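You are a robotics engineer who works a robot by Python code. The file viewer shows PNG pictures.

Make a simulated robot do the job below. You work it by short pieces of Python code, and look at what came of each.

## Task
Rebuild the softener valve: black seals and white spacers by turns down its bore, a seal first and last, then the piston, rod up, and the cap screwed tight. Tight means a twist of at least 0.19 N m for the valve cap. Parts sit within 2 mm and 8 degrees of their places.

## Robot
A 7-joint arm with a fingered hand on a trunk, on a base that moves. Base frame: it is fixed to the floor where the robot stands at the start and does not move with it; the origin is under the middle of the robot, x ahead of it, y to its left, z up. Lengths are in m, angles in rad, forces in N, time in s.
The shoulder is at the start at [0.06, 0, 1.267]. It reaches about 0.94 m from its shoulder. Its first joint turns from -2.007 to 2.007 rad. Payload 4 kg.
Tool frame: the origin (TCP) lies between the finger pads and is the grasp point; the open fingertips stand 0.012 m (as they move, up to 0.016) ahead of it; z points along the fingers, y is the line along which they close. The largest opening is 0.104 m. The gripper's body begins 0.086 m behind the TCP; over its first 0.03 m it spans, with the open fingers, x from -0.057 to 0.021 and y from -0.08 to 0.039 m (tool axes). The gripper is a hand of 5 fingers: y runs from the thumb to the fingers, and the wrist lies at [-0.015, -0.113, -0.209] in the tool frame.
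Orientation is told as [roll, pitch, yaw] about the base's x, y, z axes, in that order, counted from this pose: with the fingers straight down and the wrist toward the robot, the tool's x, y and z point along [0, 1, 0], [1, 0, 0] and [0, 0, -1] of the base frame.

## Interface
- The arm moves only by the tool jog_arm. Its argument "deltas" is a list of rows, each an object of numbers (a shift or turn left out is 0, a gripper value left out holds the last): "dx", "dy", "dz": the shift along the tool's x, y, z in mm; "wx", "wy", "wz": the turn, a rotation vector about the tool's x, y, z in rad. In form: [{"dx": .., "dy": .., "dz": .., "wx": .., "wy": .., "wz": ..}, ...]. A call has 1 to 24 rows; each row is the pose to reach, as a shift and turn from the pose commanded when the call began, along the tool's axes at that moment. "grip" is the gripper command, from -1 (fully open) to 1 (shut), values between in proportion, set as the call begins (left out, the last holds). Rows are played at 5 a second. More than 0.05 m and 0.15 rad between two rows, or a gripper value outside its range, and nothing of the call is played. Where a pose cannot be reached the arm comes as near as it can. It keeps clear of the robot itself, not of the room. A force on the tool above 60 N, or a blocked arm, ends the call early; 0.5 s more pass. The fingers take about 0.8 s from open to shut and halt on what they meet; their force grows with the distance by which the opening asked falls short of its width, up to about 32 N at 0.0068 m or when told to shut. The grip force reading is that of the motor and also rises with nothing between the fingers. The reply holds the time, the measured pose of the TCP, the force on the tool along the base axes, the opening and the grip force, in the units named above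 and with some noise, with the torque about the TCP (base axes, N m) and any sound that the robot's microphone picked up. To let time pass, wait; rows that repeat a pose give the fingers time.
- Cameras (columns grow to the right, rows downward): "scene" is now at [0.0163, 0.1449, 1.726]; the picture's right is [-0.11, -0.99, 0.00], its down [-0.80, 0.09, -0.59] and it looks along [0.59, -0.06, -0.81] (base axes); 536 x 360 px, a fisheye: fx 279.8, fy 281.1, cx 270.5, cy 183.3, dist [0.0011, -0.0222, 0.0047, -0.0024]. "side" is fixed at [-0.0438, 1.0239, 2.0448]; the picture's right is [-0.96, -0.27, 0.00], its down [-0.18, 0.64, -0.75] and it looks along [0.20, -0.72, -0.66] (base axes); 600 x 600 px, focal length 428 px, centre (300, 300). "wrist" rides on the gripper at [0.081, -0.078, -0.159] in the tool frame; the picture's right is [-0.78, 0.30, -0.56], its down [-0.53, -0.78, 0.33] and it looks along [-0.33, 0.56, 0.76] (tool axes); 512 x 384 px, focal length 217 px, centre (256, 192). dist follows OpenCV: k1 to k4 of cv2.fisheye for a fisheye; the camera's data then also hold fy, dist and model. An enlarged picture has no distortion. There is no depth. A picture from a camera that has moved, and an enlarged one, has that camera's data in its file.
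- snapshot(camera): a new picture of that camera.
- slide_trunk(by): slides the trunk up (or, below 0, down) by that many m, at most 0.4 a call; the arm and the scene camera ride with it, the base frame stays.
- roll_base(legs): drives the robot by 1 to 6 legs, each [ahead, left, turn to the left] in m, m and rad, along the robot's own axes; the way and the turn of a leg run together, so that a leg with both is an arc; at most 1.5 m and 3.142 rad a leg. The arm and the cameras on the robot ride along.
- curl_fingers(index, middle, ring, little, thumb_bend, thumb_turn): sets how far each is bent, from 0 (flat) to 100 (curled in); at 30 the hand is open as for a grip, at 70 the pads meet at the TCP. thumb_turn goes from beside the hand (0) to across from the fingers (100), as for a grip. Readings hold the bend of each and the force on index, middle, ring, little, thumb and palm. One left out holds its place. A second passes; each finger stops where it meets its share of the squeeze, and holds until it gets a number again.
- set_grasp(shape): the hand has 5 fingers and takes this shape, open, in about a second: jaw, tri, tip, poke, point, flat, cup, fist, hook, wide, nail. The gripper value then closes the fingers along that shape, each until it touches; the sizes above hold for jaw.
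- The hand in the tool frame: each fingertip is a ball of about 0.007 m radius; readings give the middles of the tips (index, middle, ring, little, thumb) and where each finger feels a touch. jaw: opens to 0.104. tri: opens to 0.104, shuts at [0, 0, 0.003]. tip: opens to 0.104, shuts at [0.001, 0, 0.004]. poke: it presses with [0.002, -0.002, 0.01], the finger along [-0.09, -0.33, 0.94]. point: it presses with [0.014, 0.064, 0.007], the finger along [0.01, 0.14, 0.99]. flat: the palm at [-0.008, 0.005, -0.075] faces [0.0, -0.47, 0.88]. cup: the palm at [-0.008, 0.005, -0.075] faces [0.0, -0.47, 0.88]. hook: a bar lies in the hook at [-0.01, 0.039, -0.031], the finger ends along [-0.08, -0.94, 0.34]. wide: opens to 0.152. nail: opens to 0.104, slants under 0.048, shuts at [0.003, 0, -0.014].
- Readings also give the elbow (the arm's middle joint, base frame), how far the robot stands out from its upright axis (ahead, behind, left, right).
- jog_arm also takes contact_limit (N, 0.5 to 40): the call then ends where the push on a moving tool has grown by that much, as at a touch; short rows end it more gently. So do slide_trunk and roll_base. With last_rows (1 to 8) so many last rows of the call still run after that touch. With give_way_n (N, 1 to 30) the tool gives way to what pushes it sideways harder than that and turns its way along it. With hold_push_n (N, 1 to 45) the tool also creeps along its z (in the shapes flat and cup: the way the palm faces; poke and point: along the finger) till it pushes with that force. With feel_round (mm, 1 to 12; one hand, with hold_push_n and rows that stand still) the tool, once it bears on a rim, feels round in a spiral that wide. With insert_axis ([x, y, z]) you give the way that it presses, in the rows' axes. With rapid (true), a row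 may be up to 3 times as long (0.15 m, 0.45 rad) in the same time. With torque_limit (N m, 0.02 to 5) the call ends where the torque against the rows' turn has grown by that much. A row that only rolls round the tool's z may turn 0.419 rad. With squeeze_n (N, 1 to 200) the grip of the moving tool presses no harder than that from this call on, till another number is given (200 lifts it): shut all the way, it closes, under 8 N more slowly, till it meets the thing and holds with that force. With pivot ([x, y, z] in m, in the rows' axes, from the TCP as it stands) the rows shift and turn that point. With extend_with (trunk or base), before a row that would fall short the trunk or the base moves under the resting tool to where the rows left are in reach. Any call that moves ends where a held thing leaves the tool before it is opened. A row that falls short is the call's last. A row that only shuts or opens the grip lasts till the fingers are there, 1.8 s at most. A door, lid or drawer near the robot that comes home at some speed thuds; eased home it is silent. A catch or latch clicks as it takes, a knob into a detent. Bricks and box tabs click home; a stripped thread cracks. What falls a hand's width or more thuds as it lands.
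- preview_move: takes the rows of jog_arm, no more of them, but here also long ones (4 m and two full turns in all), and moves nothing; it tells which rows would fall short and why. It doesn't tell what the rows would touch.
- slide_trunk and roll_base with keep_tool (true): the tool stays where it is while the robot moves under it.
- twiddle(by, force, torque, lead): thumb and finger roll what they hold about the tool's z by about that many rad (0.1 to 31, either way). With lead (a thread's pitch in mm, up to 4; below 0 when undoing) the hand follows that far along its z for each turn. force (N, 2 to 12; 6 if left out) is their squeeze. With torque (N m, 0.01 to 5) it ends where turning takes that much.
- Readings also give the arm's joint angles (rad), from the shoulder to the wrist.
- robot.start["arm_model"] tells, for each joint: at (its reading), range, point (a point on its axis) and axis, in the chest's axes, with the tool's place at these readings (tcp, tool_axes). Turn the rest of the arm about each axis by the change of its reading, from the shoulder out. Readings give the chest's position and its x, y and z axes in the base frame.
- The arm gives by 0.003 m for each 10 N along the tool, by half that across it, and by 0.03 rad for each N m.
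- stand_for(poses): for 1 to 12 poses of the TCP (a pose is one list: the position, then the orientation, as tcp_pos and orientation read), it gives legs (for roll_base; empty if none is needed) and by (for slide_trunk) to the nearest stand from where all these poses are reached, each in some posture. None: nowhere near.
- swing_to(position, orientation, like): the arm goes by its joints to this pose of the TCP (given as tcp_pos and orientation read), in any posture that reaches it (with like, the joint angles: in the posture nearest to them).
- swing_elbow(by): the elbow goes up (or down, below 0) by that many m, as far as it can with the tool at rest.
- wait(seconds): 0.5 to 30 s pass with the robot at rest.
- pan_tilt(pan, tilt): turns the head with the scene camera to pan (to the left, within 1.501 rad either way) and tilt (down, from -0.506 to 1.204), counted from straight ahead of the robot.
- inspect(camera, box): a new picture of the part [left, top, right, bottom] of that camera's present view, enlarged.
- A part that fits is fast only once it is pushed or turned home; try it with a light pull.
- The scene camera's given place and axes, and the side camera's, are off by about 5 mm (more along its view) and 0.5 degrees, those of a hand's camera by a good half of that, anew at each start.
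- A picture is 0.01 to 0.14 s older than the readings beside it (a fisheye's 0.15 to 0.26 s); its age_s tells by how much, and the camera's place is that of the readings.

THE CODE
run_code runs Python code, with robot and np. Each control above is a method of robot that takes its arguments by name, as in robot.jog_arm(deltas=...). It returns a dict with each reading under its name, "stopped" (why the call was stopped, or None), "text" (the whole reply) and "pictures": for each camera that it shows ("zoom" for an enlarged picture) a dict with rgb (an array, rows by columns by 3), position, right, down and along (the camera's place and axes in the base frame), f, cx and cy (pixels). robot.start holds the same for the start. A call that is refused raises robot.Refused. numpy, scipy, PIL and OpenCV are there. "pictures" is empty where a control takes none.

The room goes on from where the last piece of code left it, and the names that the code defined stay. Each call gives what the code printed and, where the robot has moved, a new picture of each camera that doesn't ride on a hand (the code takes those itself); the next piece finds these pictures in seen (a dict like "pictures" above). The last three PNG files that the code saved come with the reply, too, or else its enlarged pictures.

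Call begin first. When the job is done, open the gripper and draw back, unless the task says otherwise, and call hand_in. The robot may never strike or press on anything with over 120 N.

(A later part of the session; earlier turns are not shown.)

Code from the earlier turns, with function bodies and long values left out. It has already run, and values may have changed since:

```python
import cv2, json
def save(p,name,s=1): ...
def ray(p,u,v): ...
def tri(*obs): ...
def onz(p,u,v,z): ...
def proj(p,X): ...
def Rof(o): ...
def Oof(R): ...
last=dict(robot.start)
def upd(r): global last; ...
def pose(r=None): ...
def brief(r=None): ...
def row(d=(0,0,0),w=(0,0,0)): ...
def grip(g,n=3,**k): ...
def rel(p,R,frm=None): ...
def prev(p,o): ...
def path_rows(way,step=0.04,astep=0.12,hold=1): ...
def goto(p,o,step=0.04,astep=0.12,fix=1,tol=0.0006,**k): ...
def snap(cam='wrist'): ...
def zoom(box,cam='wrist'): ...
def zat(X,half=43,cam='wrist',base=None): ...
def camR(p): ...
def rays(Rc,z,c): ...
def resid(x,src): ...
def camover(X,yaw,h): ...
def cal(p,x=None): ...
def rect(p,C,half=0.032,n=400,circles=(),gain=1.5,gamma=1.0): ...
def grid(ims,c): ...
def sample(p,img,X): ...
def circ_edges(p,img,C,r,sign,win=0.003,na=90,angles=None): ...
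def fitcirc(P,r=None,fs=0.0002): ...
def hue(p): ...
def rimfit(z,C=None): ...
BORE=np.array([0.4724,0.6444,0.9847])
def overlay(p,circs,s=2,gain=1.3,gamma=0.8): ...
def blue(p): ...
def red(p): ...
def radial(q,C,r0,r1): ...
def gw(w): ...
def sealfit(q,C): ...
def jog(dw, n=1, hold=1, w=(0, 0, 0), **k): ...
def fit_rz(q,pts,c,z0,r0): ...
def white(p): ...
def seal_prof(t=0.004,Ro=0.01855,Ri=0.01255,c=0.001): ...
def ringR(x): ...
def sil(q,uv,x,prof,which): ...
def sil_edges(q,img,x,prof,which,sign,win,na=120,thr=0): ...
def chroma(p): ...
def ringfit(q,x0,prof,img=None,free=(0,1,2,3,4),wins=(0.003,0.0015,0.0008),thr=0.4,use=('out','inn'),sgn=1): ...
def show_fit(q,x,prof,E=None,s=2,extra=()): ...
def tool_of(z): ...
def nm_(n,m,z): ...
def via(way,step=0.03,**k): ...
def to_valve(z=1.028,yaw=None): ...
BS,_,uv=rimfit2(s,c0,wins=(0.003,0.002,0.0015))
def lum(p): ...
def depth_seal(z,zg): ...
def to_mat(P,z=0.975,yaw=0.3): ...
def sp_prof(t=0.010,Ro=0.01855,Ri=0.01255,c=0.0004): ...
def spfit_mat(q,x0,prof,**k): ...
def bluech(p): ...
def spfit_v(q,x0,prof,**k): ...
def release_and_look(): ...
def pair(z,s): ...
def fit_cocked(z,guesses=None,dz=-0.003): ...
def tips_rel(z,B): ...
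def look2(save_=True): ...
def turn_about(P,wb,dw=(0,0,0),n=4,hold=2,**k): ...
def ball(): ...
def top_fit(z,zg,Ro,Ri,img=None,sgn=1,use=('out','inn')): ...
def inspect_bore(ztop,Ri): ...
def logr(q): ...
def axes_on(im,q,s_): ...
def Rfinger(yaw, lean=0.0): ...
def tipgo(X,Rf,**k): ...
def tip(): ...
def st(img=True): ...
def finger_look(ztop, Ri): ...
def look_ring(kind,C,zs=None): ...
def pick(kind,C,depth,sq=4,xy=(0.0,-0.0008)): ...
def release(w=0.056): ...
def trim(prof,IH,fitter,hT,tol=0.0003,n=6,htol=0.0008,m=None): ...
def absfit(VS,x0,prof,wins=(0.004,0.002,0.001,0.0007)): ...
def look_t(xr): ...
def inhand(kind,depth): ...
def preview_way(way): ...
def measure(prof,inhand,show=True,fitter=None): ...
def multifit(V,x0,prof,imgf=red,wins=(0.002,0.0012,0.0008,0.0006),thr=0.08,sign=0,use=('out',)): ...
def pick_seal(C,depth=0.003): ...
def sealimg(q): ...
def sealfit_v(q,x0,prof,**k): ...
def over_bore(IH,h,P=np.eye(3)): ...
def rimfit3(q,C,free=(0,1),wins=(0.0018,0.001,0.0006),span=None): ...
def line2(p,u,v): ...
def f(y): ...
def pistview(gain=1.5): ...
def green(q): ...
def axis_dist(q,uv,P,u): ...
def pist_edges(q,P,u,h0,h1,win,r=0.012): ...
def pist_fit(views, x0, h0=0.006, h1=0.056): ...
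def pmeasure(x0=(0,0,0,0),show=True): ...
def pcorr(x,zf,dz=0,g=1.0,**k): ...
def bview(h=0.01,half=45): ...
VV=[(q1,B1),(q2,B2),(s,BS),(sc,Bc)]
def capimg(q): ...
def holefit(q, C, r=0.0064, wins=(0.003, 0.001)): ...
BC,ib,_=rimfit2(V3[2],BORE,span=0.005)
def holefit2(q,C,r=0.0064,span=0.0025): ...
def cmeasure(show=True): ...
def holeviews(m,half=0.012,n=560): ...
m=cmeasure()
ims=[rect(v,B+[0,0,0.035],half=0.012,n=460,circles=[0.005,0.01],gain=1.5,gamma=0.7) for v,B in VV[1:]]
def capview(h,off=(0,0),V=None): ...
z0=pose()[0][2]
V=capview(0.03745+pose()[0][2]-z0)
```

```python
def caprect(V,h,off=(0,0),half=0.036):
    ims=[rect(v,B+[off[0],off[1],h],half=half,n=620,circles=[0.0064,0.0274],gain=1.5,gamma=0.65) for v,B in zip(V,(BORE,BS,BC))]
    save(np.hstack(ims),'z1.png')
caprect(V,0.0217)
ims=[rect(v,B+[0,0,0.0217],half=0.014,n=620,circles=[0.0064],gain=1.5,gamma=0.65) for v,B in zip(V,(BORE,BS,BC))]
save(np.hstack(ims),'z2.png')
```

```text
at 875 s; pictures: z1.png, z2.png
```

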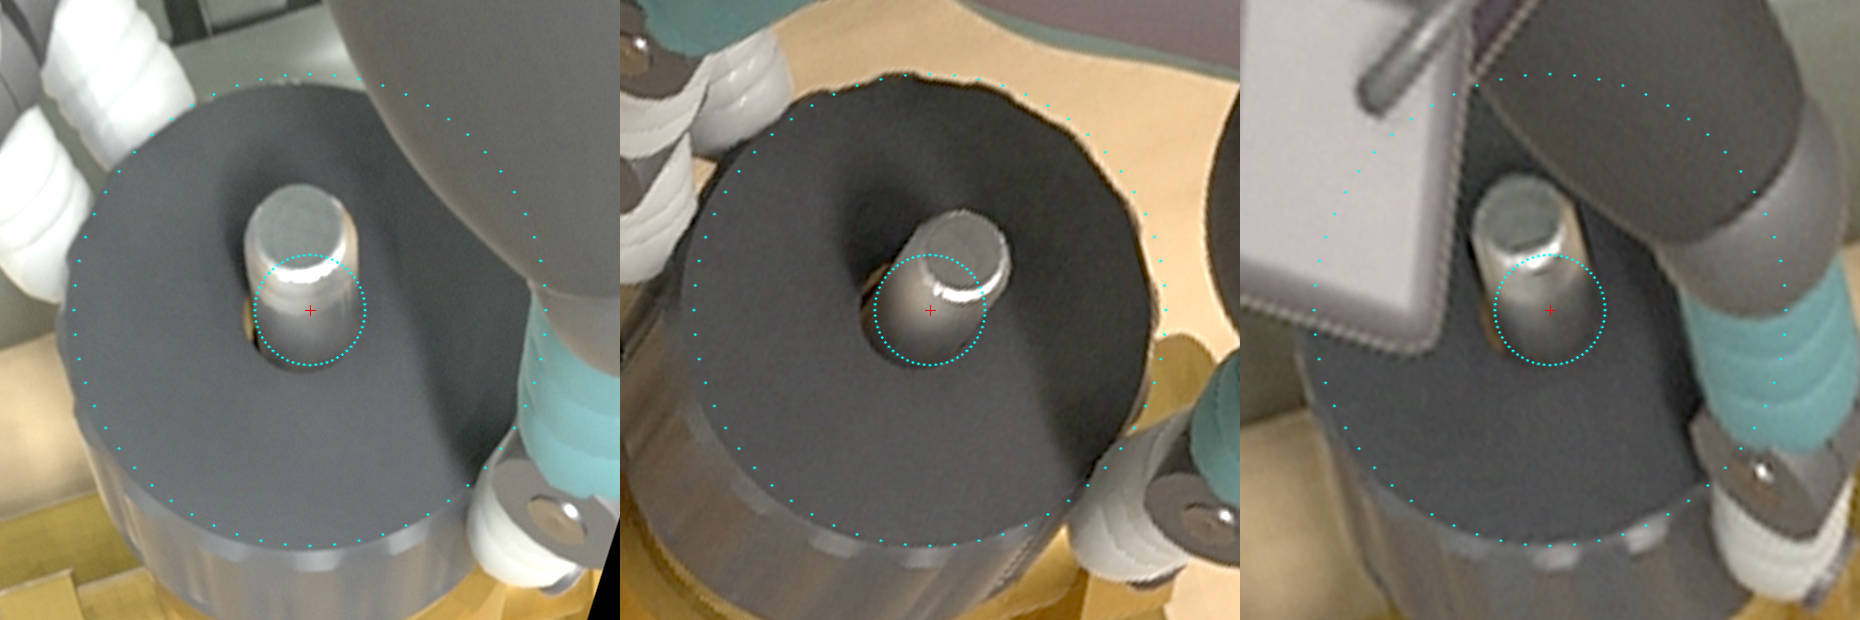

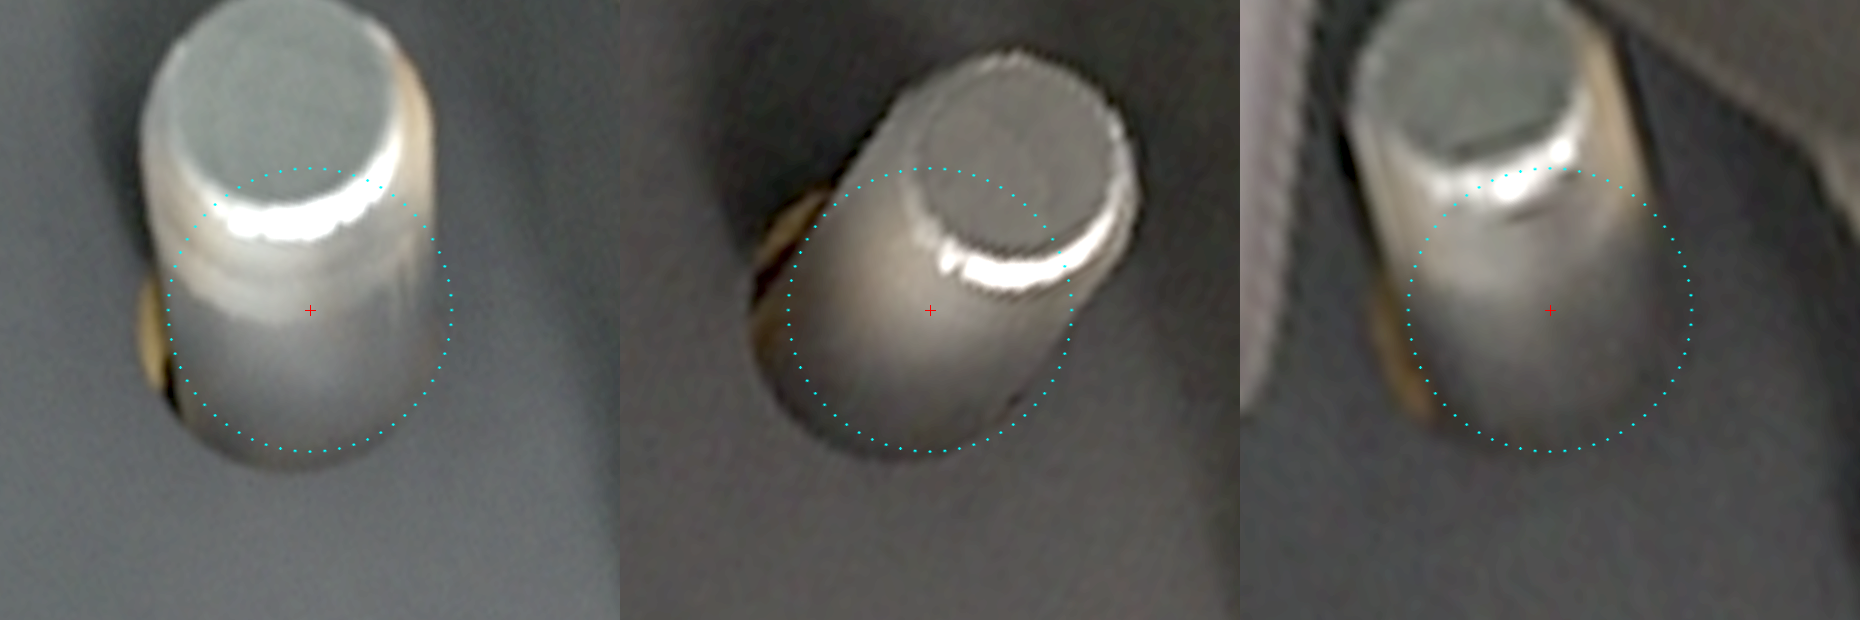

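```python
def capcheck(h):
    V=capview(h)
    ims=[rect(v,B+[0,0,h],half=0.014,n=620,circles=[0.0065],gain=1.6,gamma=0.65) for v,B in zip(V,(BORE,BS,BC))]
    save(np.hstack(ims),'z2.png'); return V
z0=pose()[0][2]
r=jog([0.0002,-0.0013,-0.001],n=2,hold=4,contact_limit=2.5); brief(); print(last.get('mean force'))
V=capcheck(0.0207)
```

```text
t 876.6 p [0.4734 0.6446 1.0046] o [-0.001  0.002  0.899] F [-0.5, -0.2, -0.4] M [0.01, 0.0, -0.01] w 0.0516 g 6.8 ff [3.6, 2.9, 0.0, 0.0, 6.4, 0.1]  
[-0.19, 0.29, -0.53]
at 877 s; pictures: scene, side, m.png, z2.png
```

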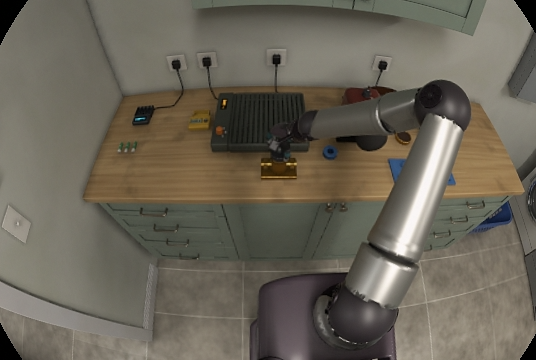

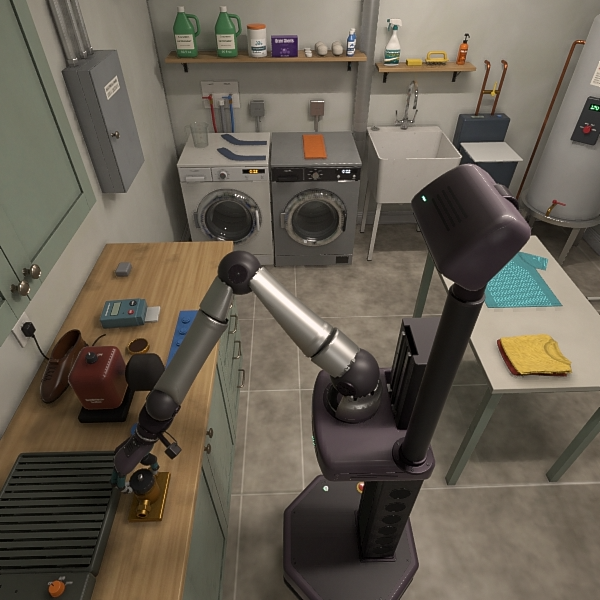

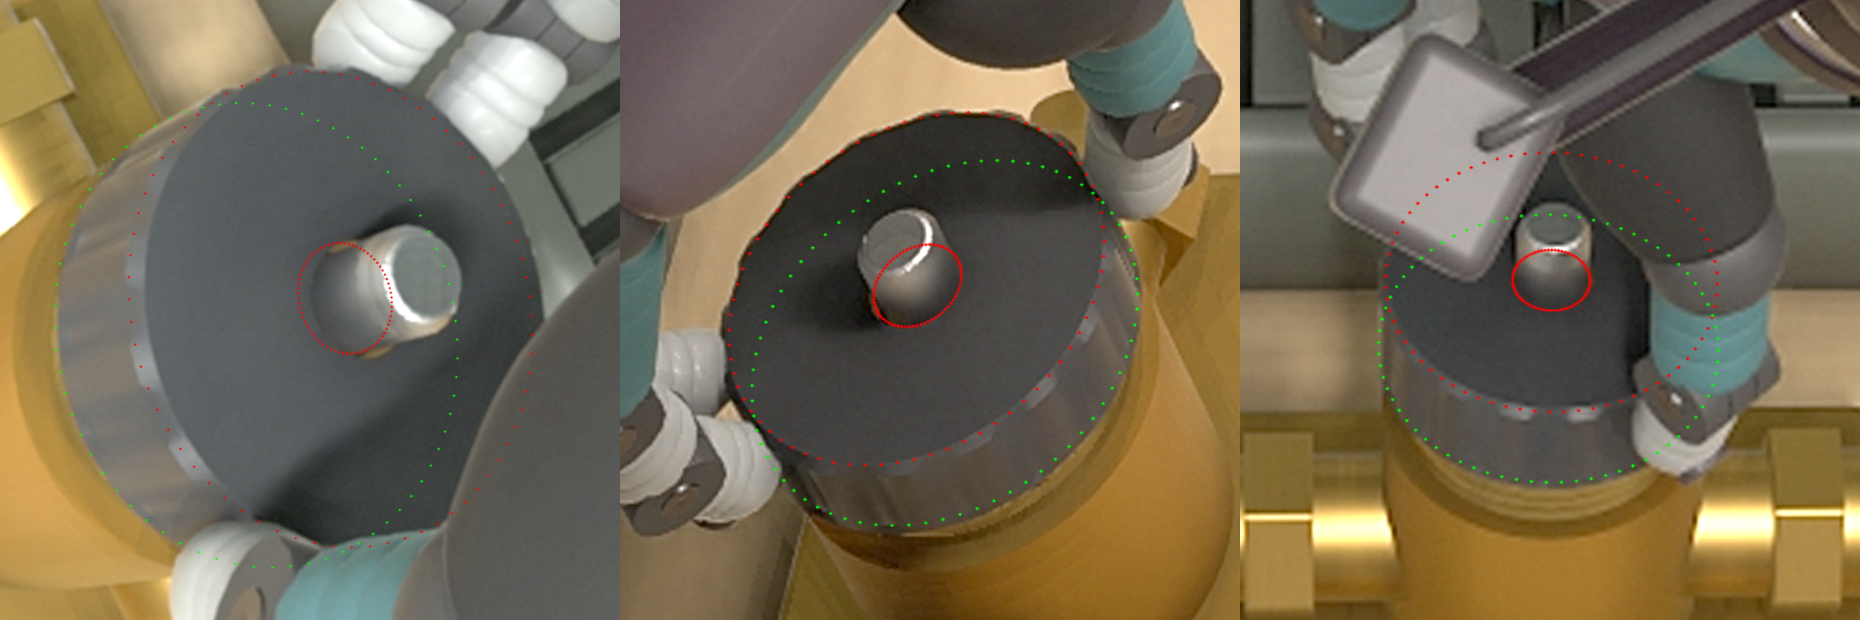

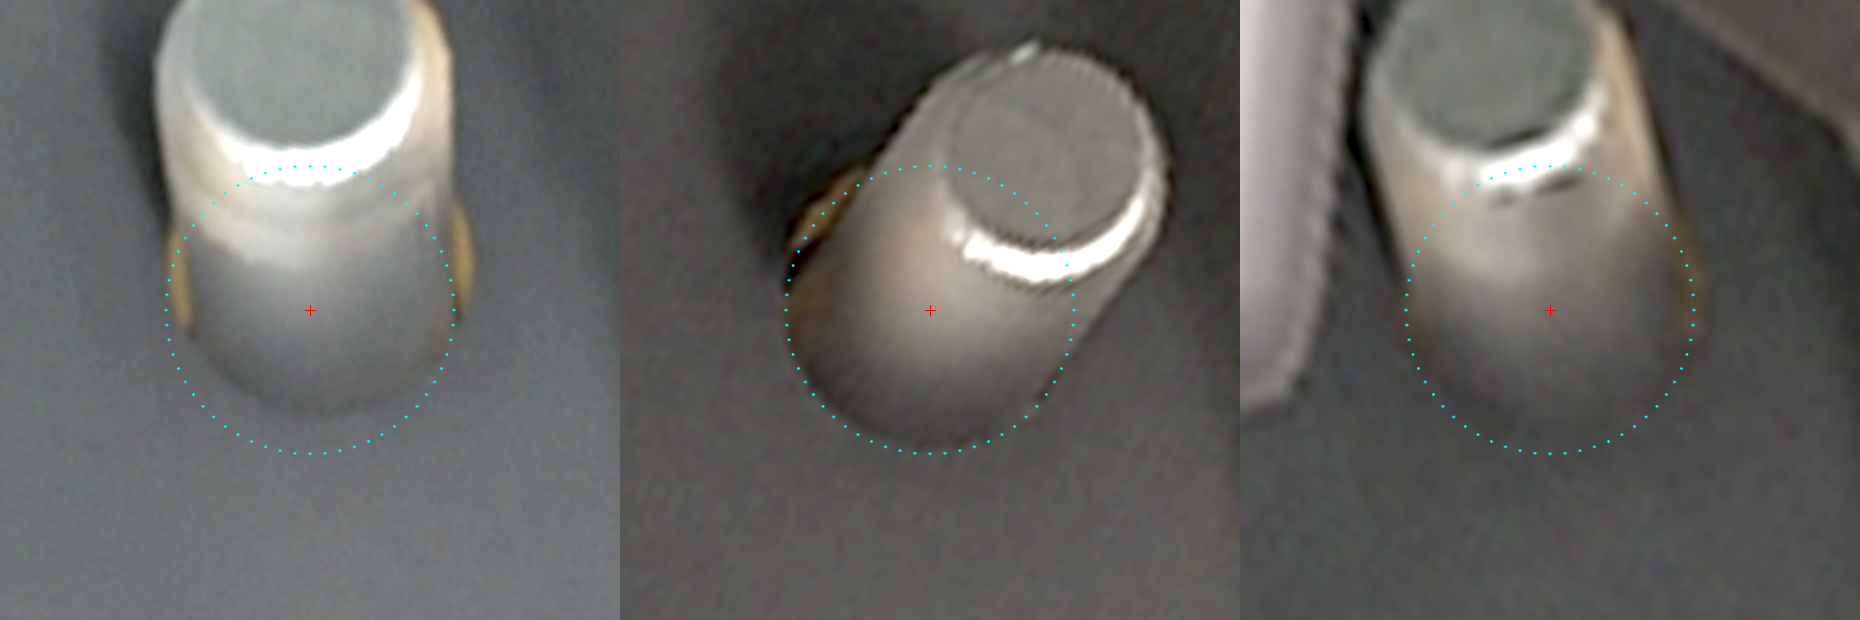

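```python
z0=pose()[0][2]
r=jog([0,0,-0.016],n=16,hold=2,contact_limit=2.5); brief(); print([l for l in r['text'].split('\n') if 'sound' in l or 'heard' in l])
upd(robot.wait(seconds=1.0)); brief(); print(last['mean force'],last['touch'])
h=0.0207+pose()[0][2]-z0; print(h)
V=capcheck(h)
```

```text
t 878.8 p [0.4733 0.6457 0.9986] o [0.    0.002 0.899] F [-0.5, 0.6, 0.7] M [0.02, -0.01, 0.04] w 0.0517 g 6.8 ff [4.1, 2.7, 0.0, 0.0, 6.8, 0.1] STOP stopped in row 9: the force on the tool changed by as much as was asked; the commanded pose now lies on the row's line, as far along as the tool got
[]
t 879.8 p [0.4733 0.6456 0.9986] o [0.    0.004 0.901] F [-2.2, 0.6, 0.7] M [-0.02, 0.05, -0.03] w 0.0517 g 7.5 ff [4.2, 2.7, 0.0, 0.0, 6.6, 0.0]  
[-1.21, 0.71, 0.21] [[0.009, 0.0269, 0.0044], [-0.0073, 0.0271, 0.0043], None, None, [0.0013, -0.0294, 0.0032]]
0.014700000000000157
at 880 s; pictures: scene, side, m.png, z2.png
```

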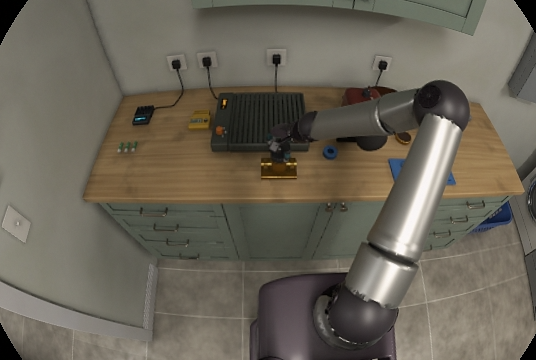

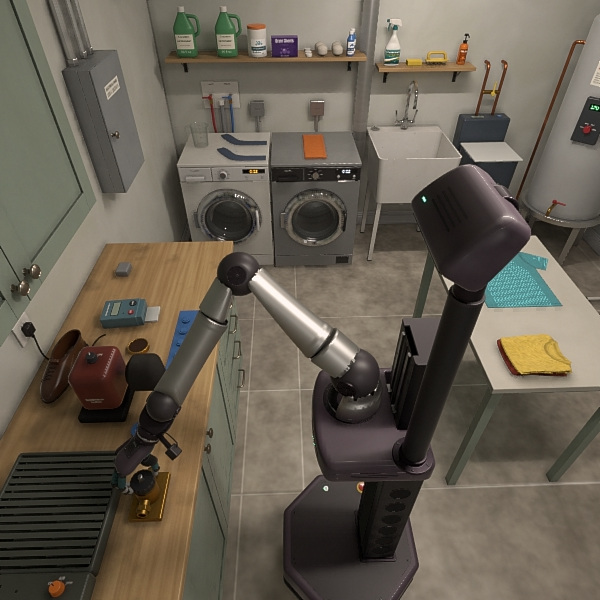

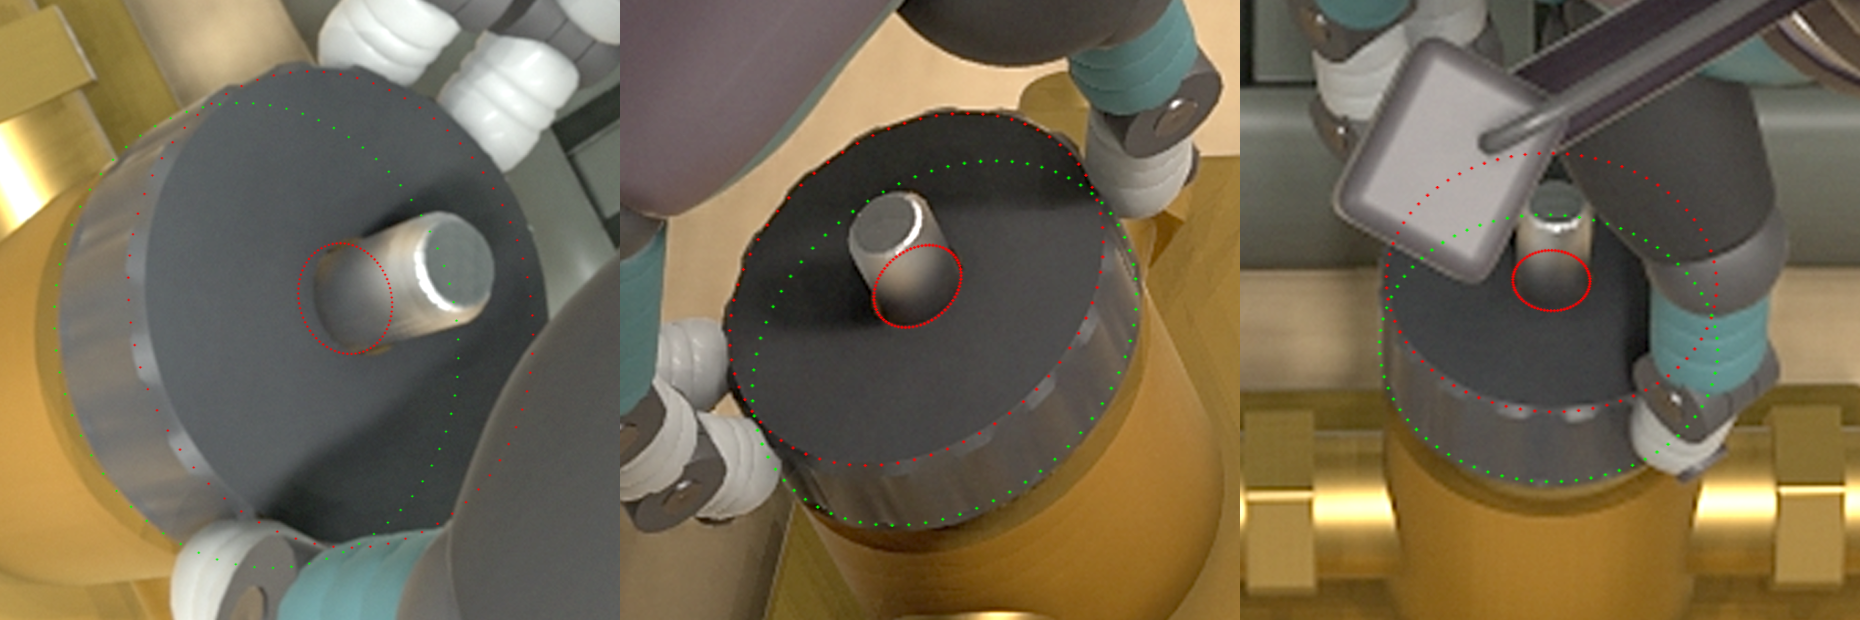

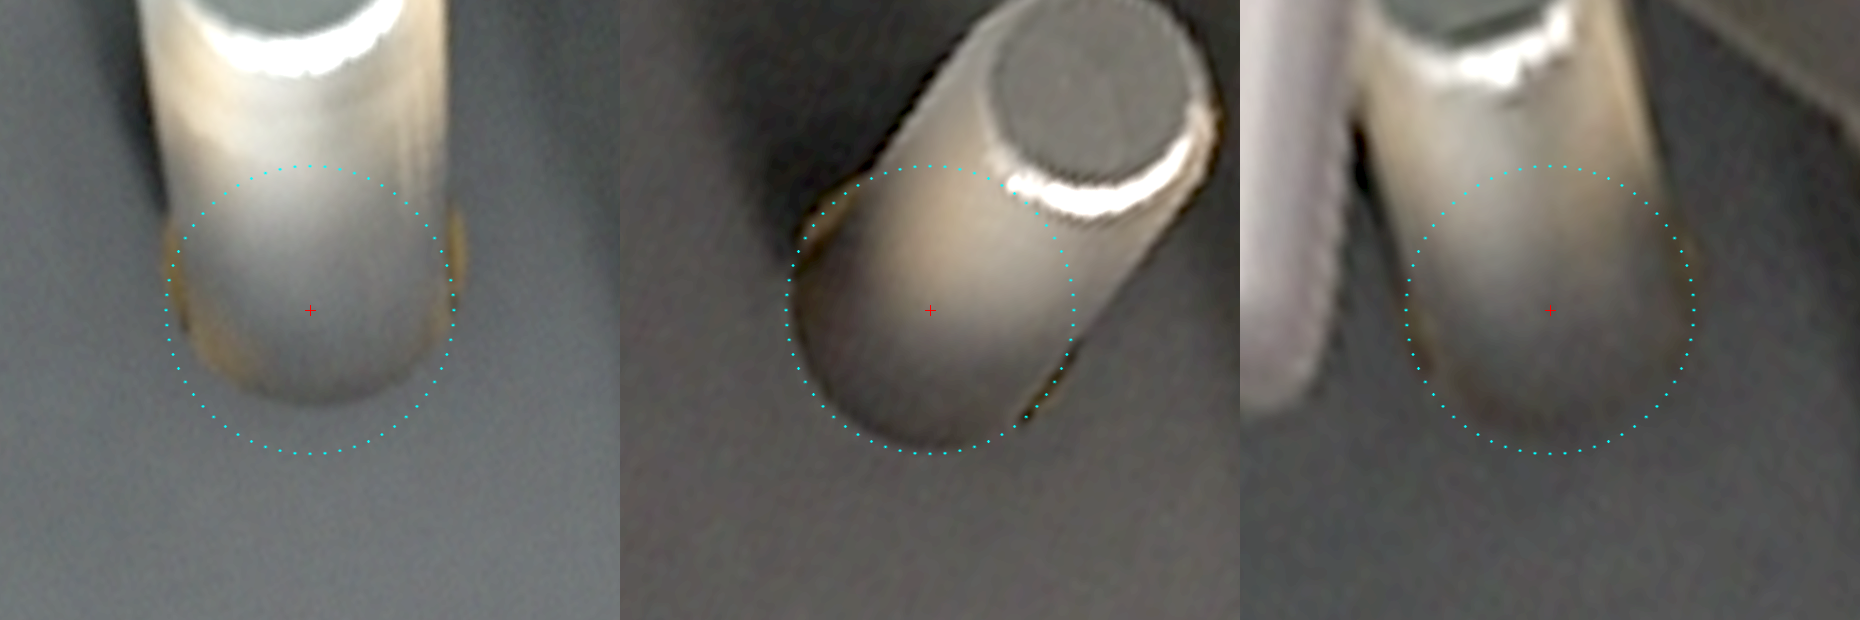

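```python
def snd(r): return [l for l in r['text'].split('\n') if 'sound' in l or 'heard' in l or 'micro' in l]
r=jog([-0.0004,0.0002,0],hold=4); brief(); print(last['mean force'])
r=jog([0,0,-0.004],n=6,hold=2,contact_limit=4); brief(); print(snd(r))
upd(robot.wait(seconds=1.0)); brief(); print(last['mean force'],last['touch'])
h=0.0207+pose()[0][2]-z0; print(h)
V=capcheck(h)
```

```text
t 881.0 p [0.4729 0.6453 0.9984] o [0.    0.002 0.901] F [0.4, 1.8, 0.9] M [0.01, 0.02, -0.05] w 0.0514 g 7.9 ff [4.5, 3.5, 0.0, 0.0, 5.9, 0.0]  
[-0.65, 1.71, 1.12]
t 882.7 p [0.4728 0.6457 0.9983] o [-0.001  0.002  0.898] F [-0.7, 1.1, 1.6] M [0.01, -0.02, -0.02] w 0.0515 g 7.0 ff [3.7, 3.4, 0.0, 0.0, 6.8, 0.0] STOP stopped in row 6: the force on the tool changed by as much as was asked; the commanded pose now lies on the row's line, as far along as the tool got
[]
t 883.7 p [0.4732 0.6437 0.9985] o [0.    0.002 0.898] F [0.7, 1.3, 1.4] M [0.03, -0.02, -0.02] w 0.051 g 7.1 ff [4.5, 4.1, 0.0, 0.0, 6.2, 0.0]  
[0.84, 1.1, 1.61] [[0.0078, 0.0277, 0.0046], [-0.0072, 0.0283, 0.0038], None, None, [0.0017, -0.0286, 0.0029]]
0.014600000000000168
at 884 s; pictures: scene, side, m.png, z2.png
```

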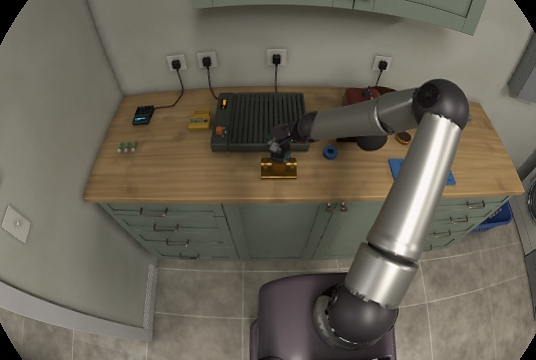

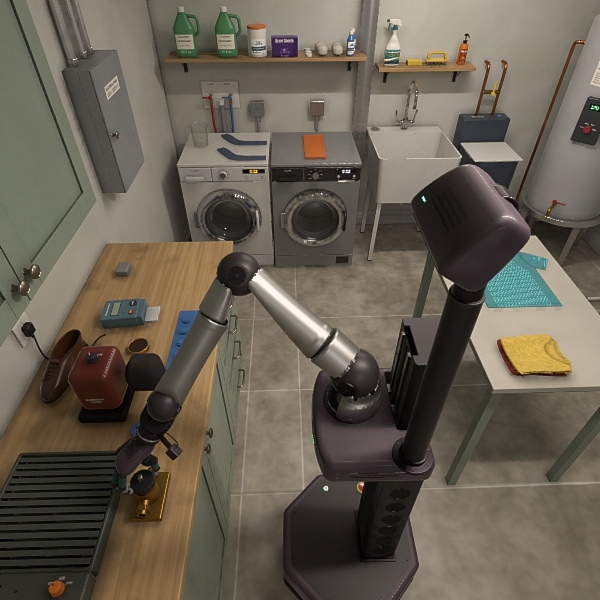

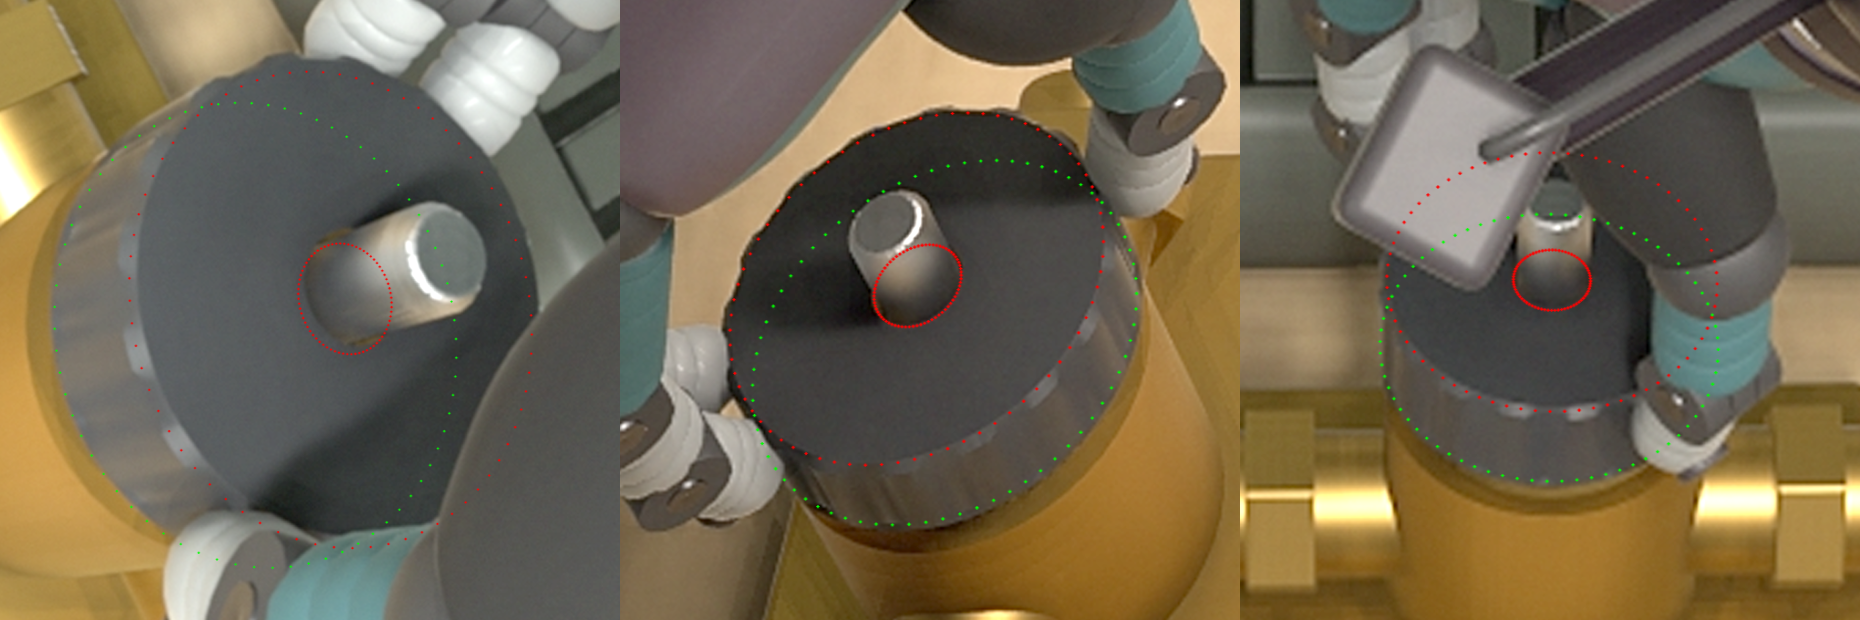

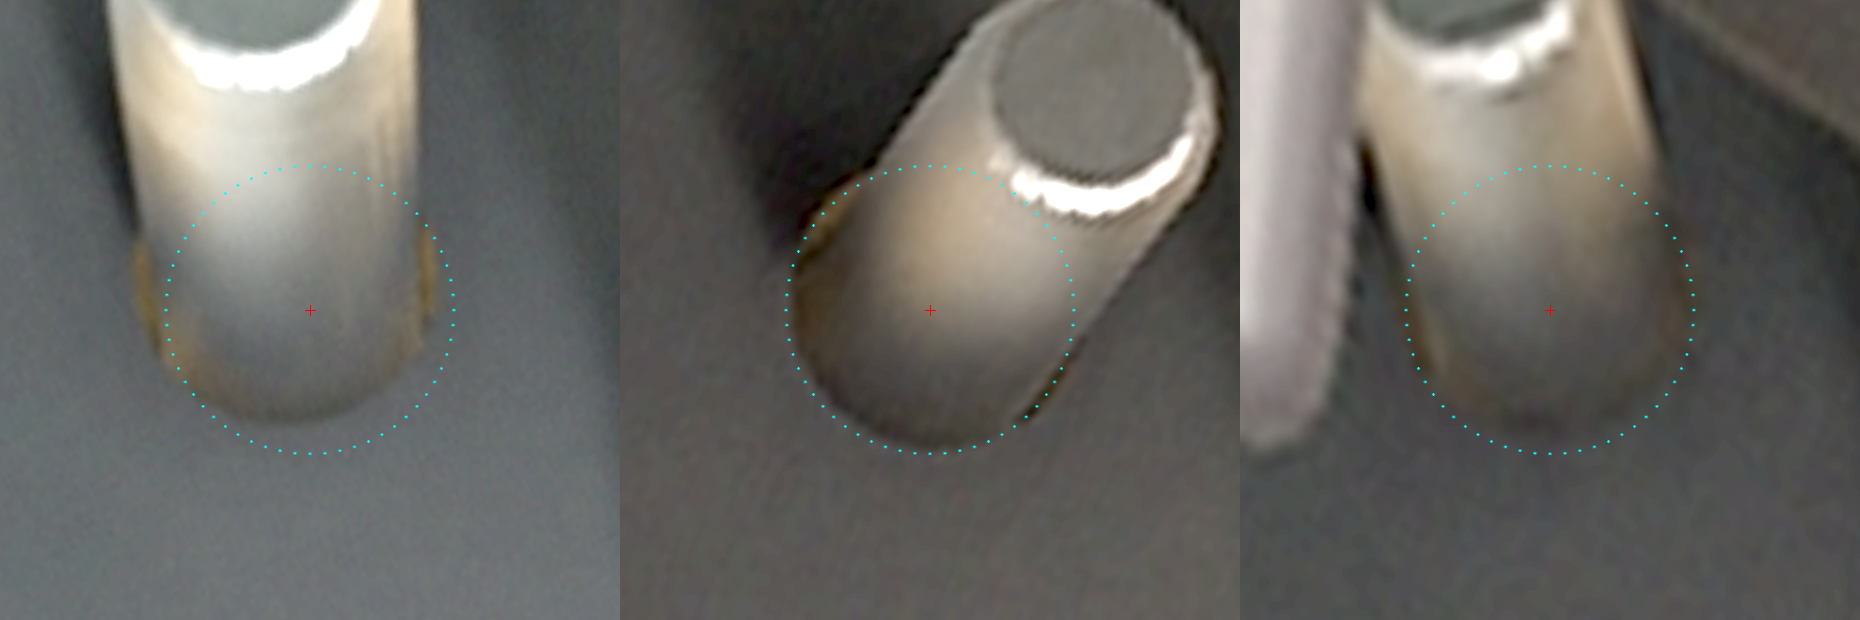

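```python
PV=np.array([0.0,-0.0011,0.0]); TURNED=0.0
def screw(ang,lead=0.0004,step=0.08,tl=0.15,hold=2,dxy=(0,0),**k):
    global TURNED
    n=int(np.ceil(abs(ang)/step)); y0=last['orientation'][2]; p,R=pose(); dl=R.T@np.r_[dxy,0]
    rows=[row(dl*(i+1)/n+np.array([0,0,lead*ang*(i+1)/n]),[0,0,ang*(i+1)/n]) for i in range(n)]; rows+=[rows[-1]]*hold
    kw=dict(deltas=rows,pivot=[float(v) for v in PV],**k)
    if tl: kw['torque_limit']=tl
    r=upd(robot.jog_arm(**kw)); TURNED+=y0-last['orientation'][2]
    brief(); print('   mean F',last.get('mean force'),'turned',round(TURNED,2),snd(r),last['joint angles'])
    return r
r=screw(0.7)
h=0.0207+pose()[0][2]-z0; print(h)
V=capcheck(0.0145)
```

```text
t 886.7 p [0.4725 0.6436 0.9973] o [-0.005  0.001  0.206] F [0.4, 1.3, 0.7] M [0.03, 0.0, 0.0] w 0.0513 g 6.7 ff [3.7, 2.6, 0.0, 0.0, 6.5, 0.0]  
   mean F [-0.39, 0.4, 0.89] turned 0.69 [] [0.323, 0.97, 0.791, 1.817, -1.925, 0.705, 1.803]
0.013400000000000079
at 887 s; pictures: scene, side, m.png, z2.png
```

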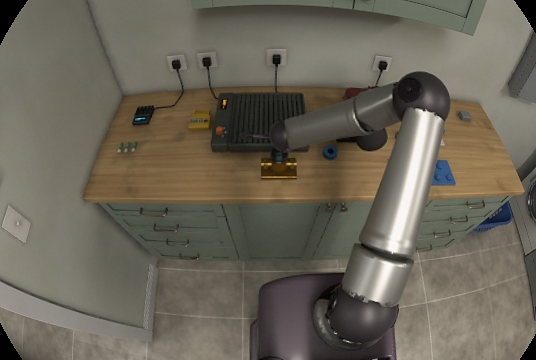

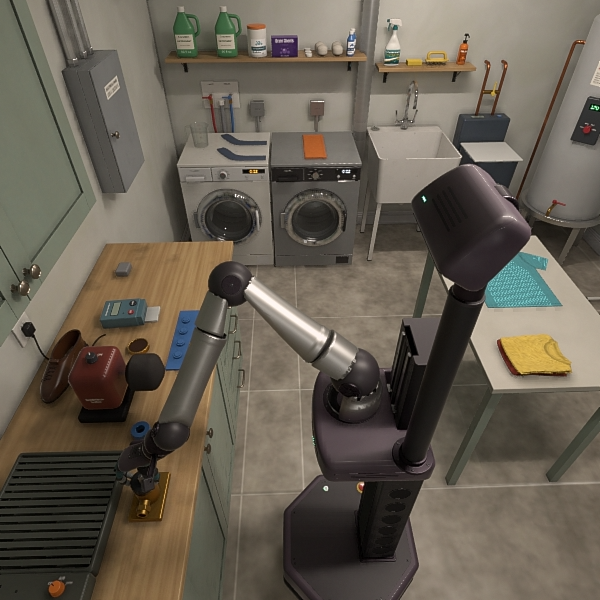

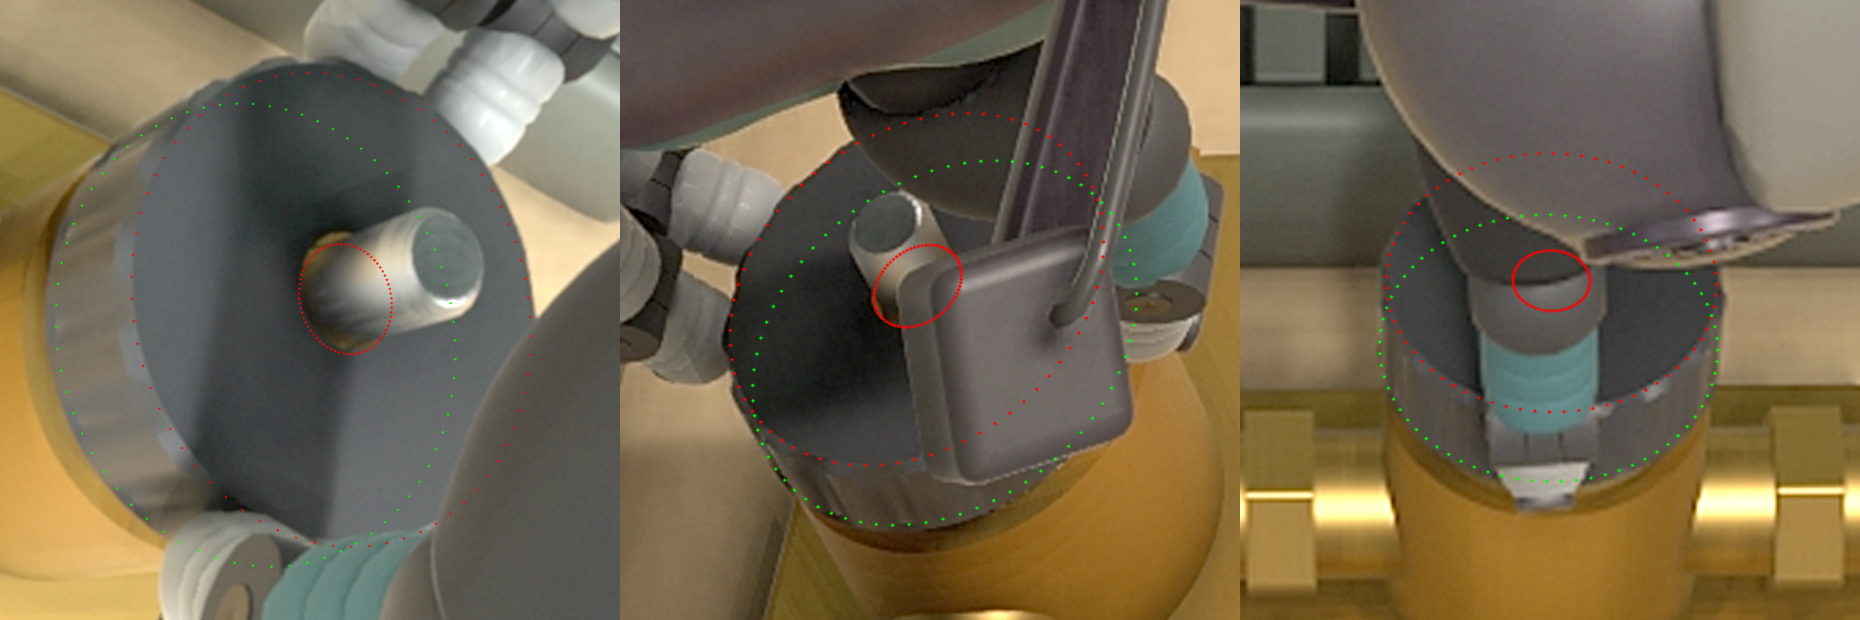

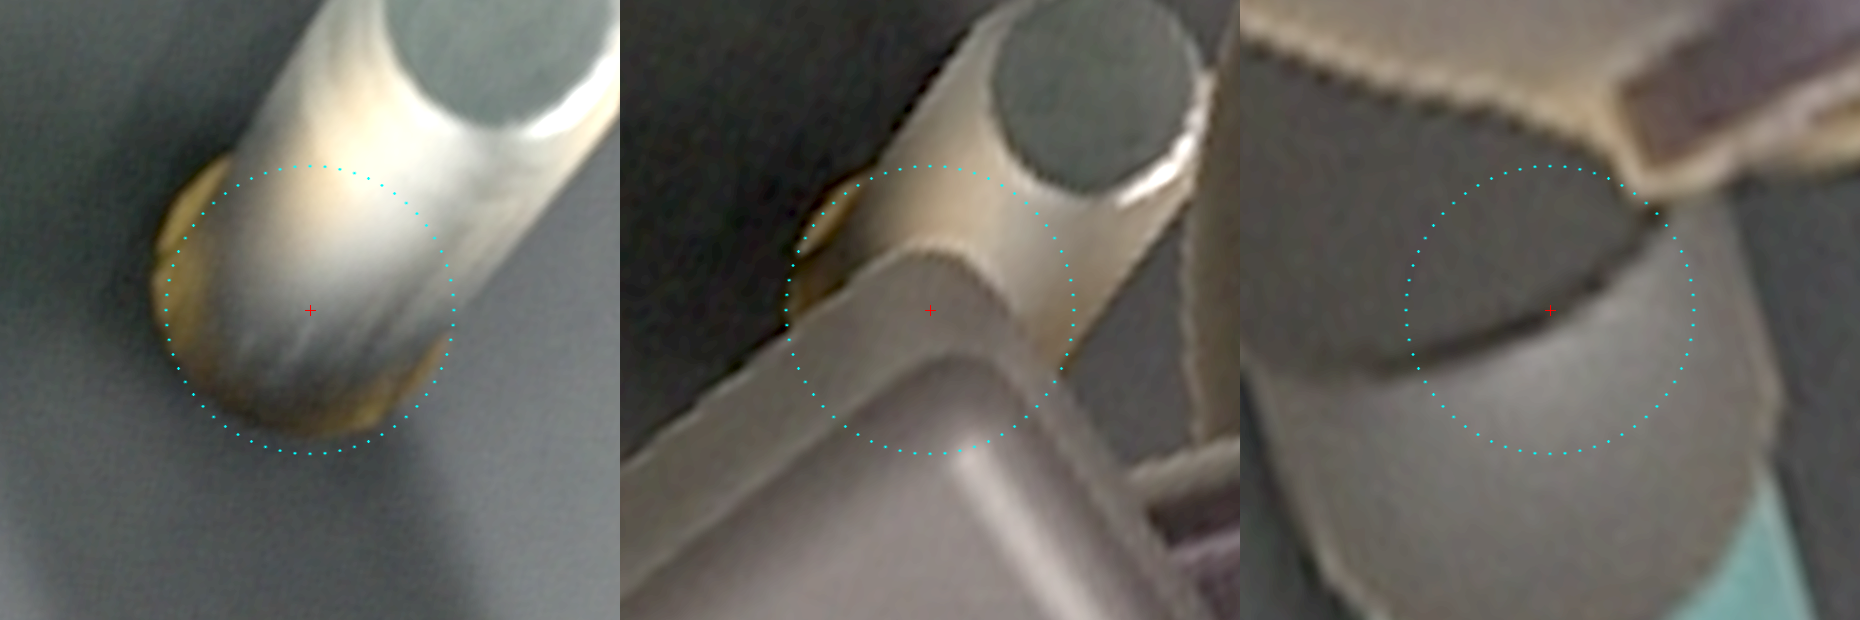

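```python
print([j['range'] for j in robot.start['arm_model']['joints']] if 'joints' in robot.start['arm_model'] else robot.start['arm_model'])
print(robot.preview_move(deltas=[row([0,0,0],[0,0,0.1*i]) for i in range(1,12)])['text'])
r=screw(0.8,lead=0.0005)
V=capcheck(0.014)
```

```text
{'at': [0.64071, 0.04136, -0.01676, 2.00154, 0.64036, 0.6641, -1.08263], 'range': [[-1.95477, 1.95477], [-0.31416, 2.70526], [-2.56563, 2.56563], [0.03491, 2.6529], [-2.86234, 2.86234], [-2.00713, 2.00713], [-3.00197, 3.00197]], 'point': [[0.0592, -0.0002, -0.0998], [0.0591, -0.0002, 0.0002], [0.0626, -0.0028, 0.1051], [0.0705, -0.009, 0.3499], [0.1495, -0.0699, 0.299], [0.3173, -0.1995, 0.1908], [0.3595, -0.1995, 0.1349]], 'axis': [[0.0007, 0.0002, -1.0], [0.5978, 0.8017, 0.0005], [0.0325, -0.0249, 0.9992], [0.611, 0.7916, -0.0001], [0.7051, -0.5443, -0.4545], [0.705, 0.469, 0.532], [0.6023, 0.0001, -0.7982]], 'slides': [False, False, False, False, False, False, False], 'tcp': [0.4309, -0.1844, -0.0184], 'tool_axes': [[0.0, 1.0, 0.0002], [1.0, 0.0, 0.0006], [0.0006, 0.0002, -1.0]]}
every row is in reach
fingertips at the last pose, as now bent (base frame): [[0.501, 0.624, 0.994], [0.486, 0.613, 0.995], [0.451, 0.632, 1.063], [0.442, 0.626, 1.069], [0.452, 0.671, 0.995]]
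t 889.2 p [0.4727 0.6432 0.9968] o [ 0.    -0.002 -0.596] F [-1.2, 1.2, 0.7] M [0.04, 0.01, 0.03] w 0.0507 g 6.9 ff [3.2, 2.4, 0.0, 0.0, 7.4, 0.0]  
   mean F [-1.42, 1.01, 0.98] turned 1.49 [] [0.105, 1.047, 0.771, 1.604, -1.555, 1.21, 2.255]
at 889 s; pictures: scene, side, m.png, z2.png
```

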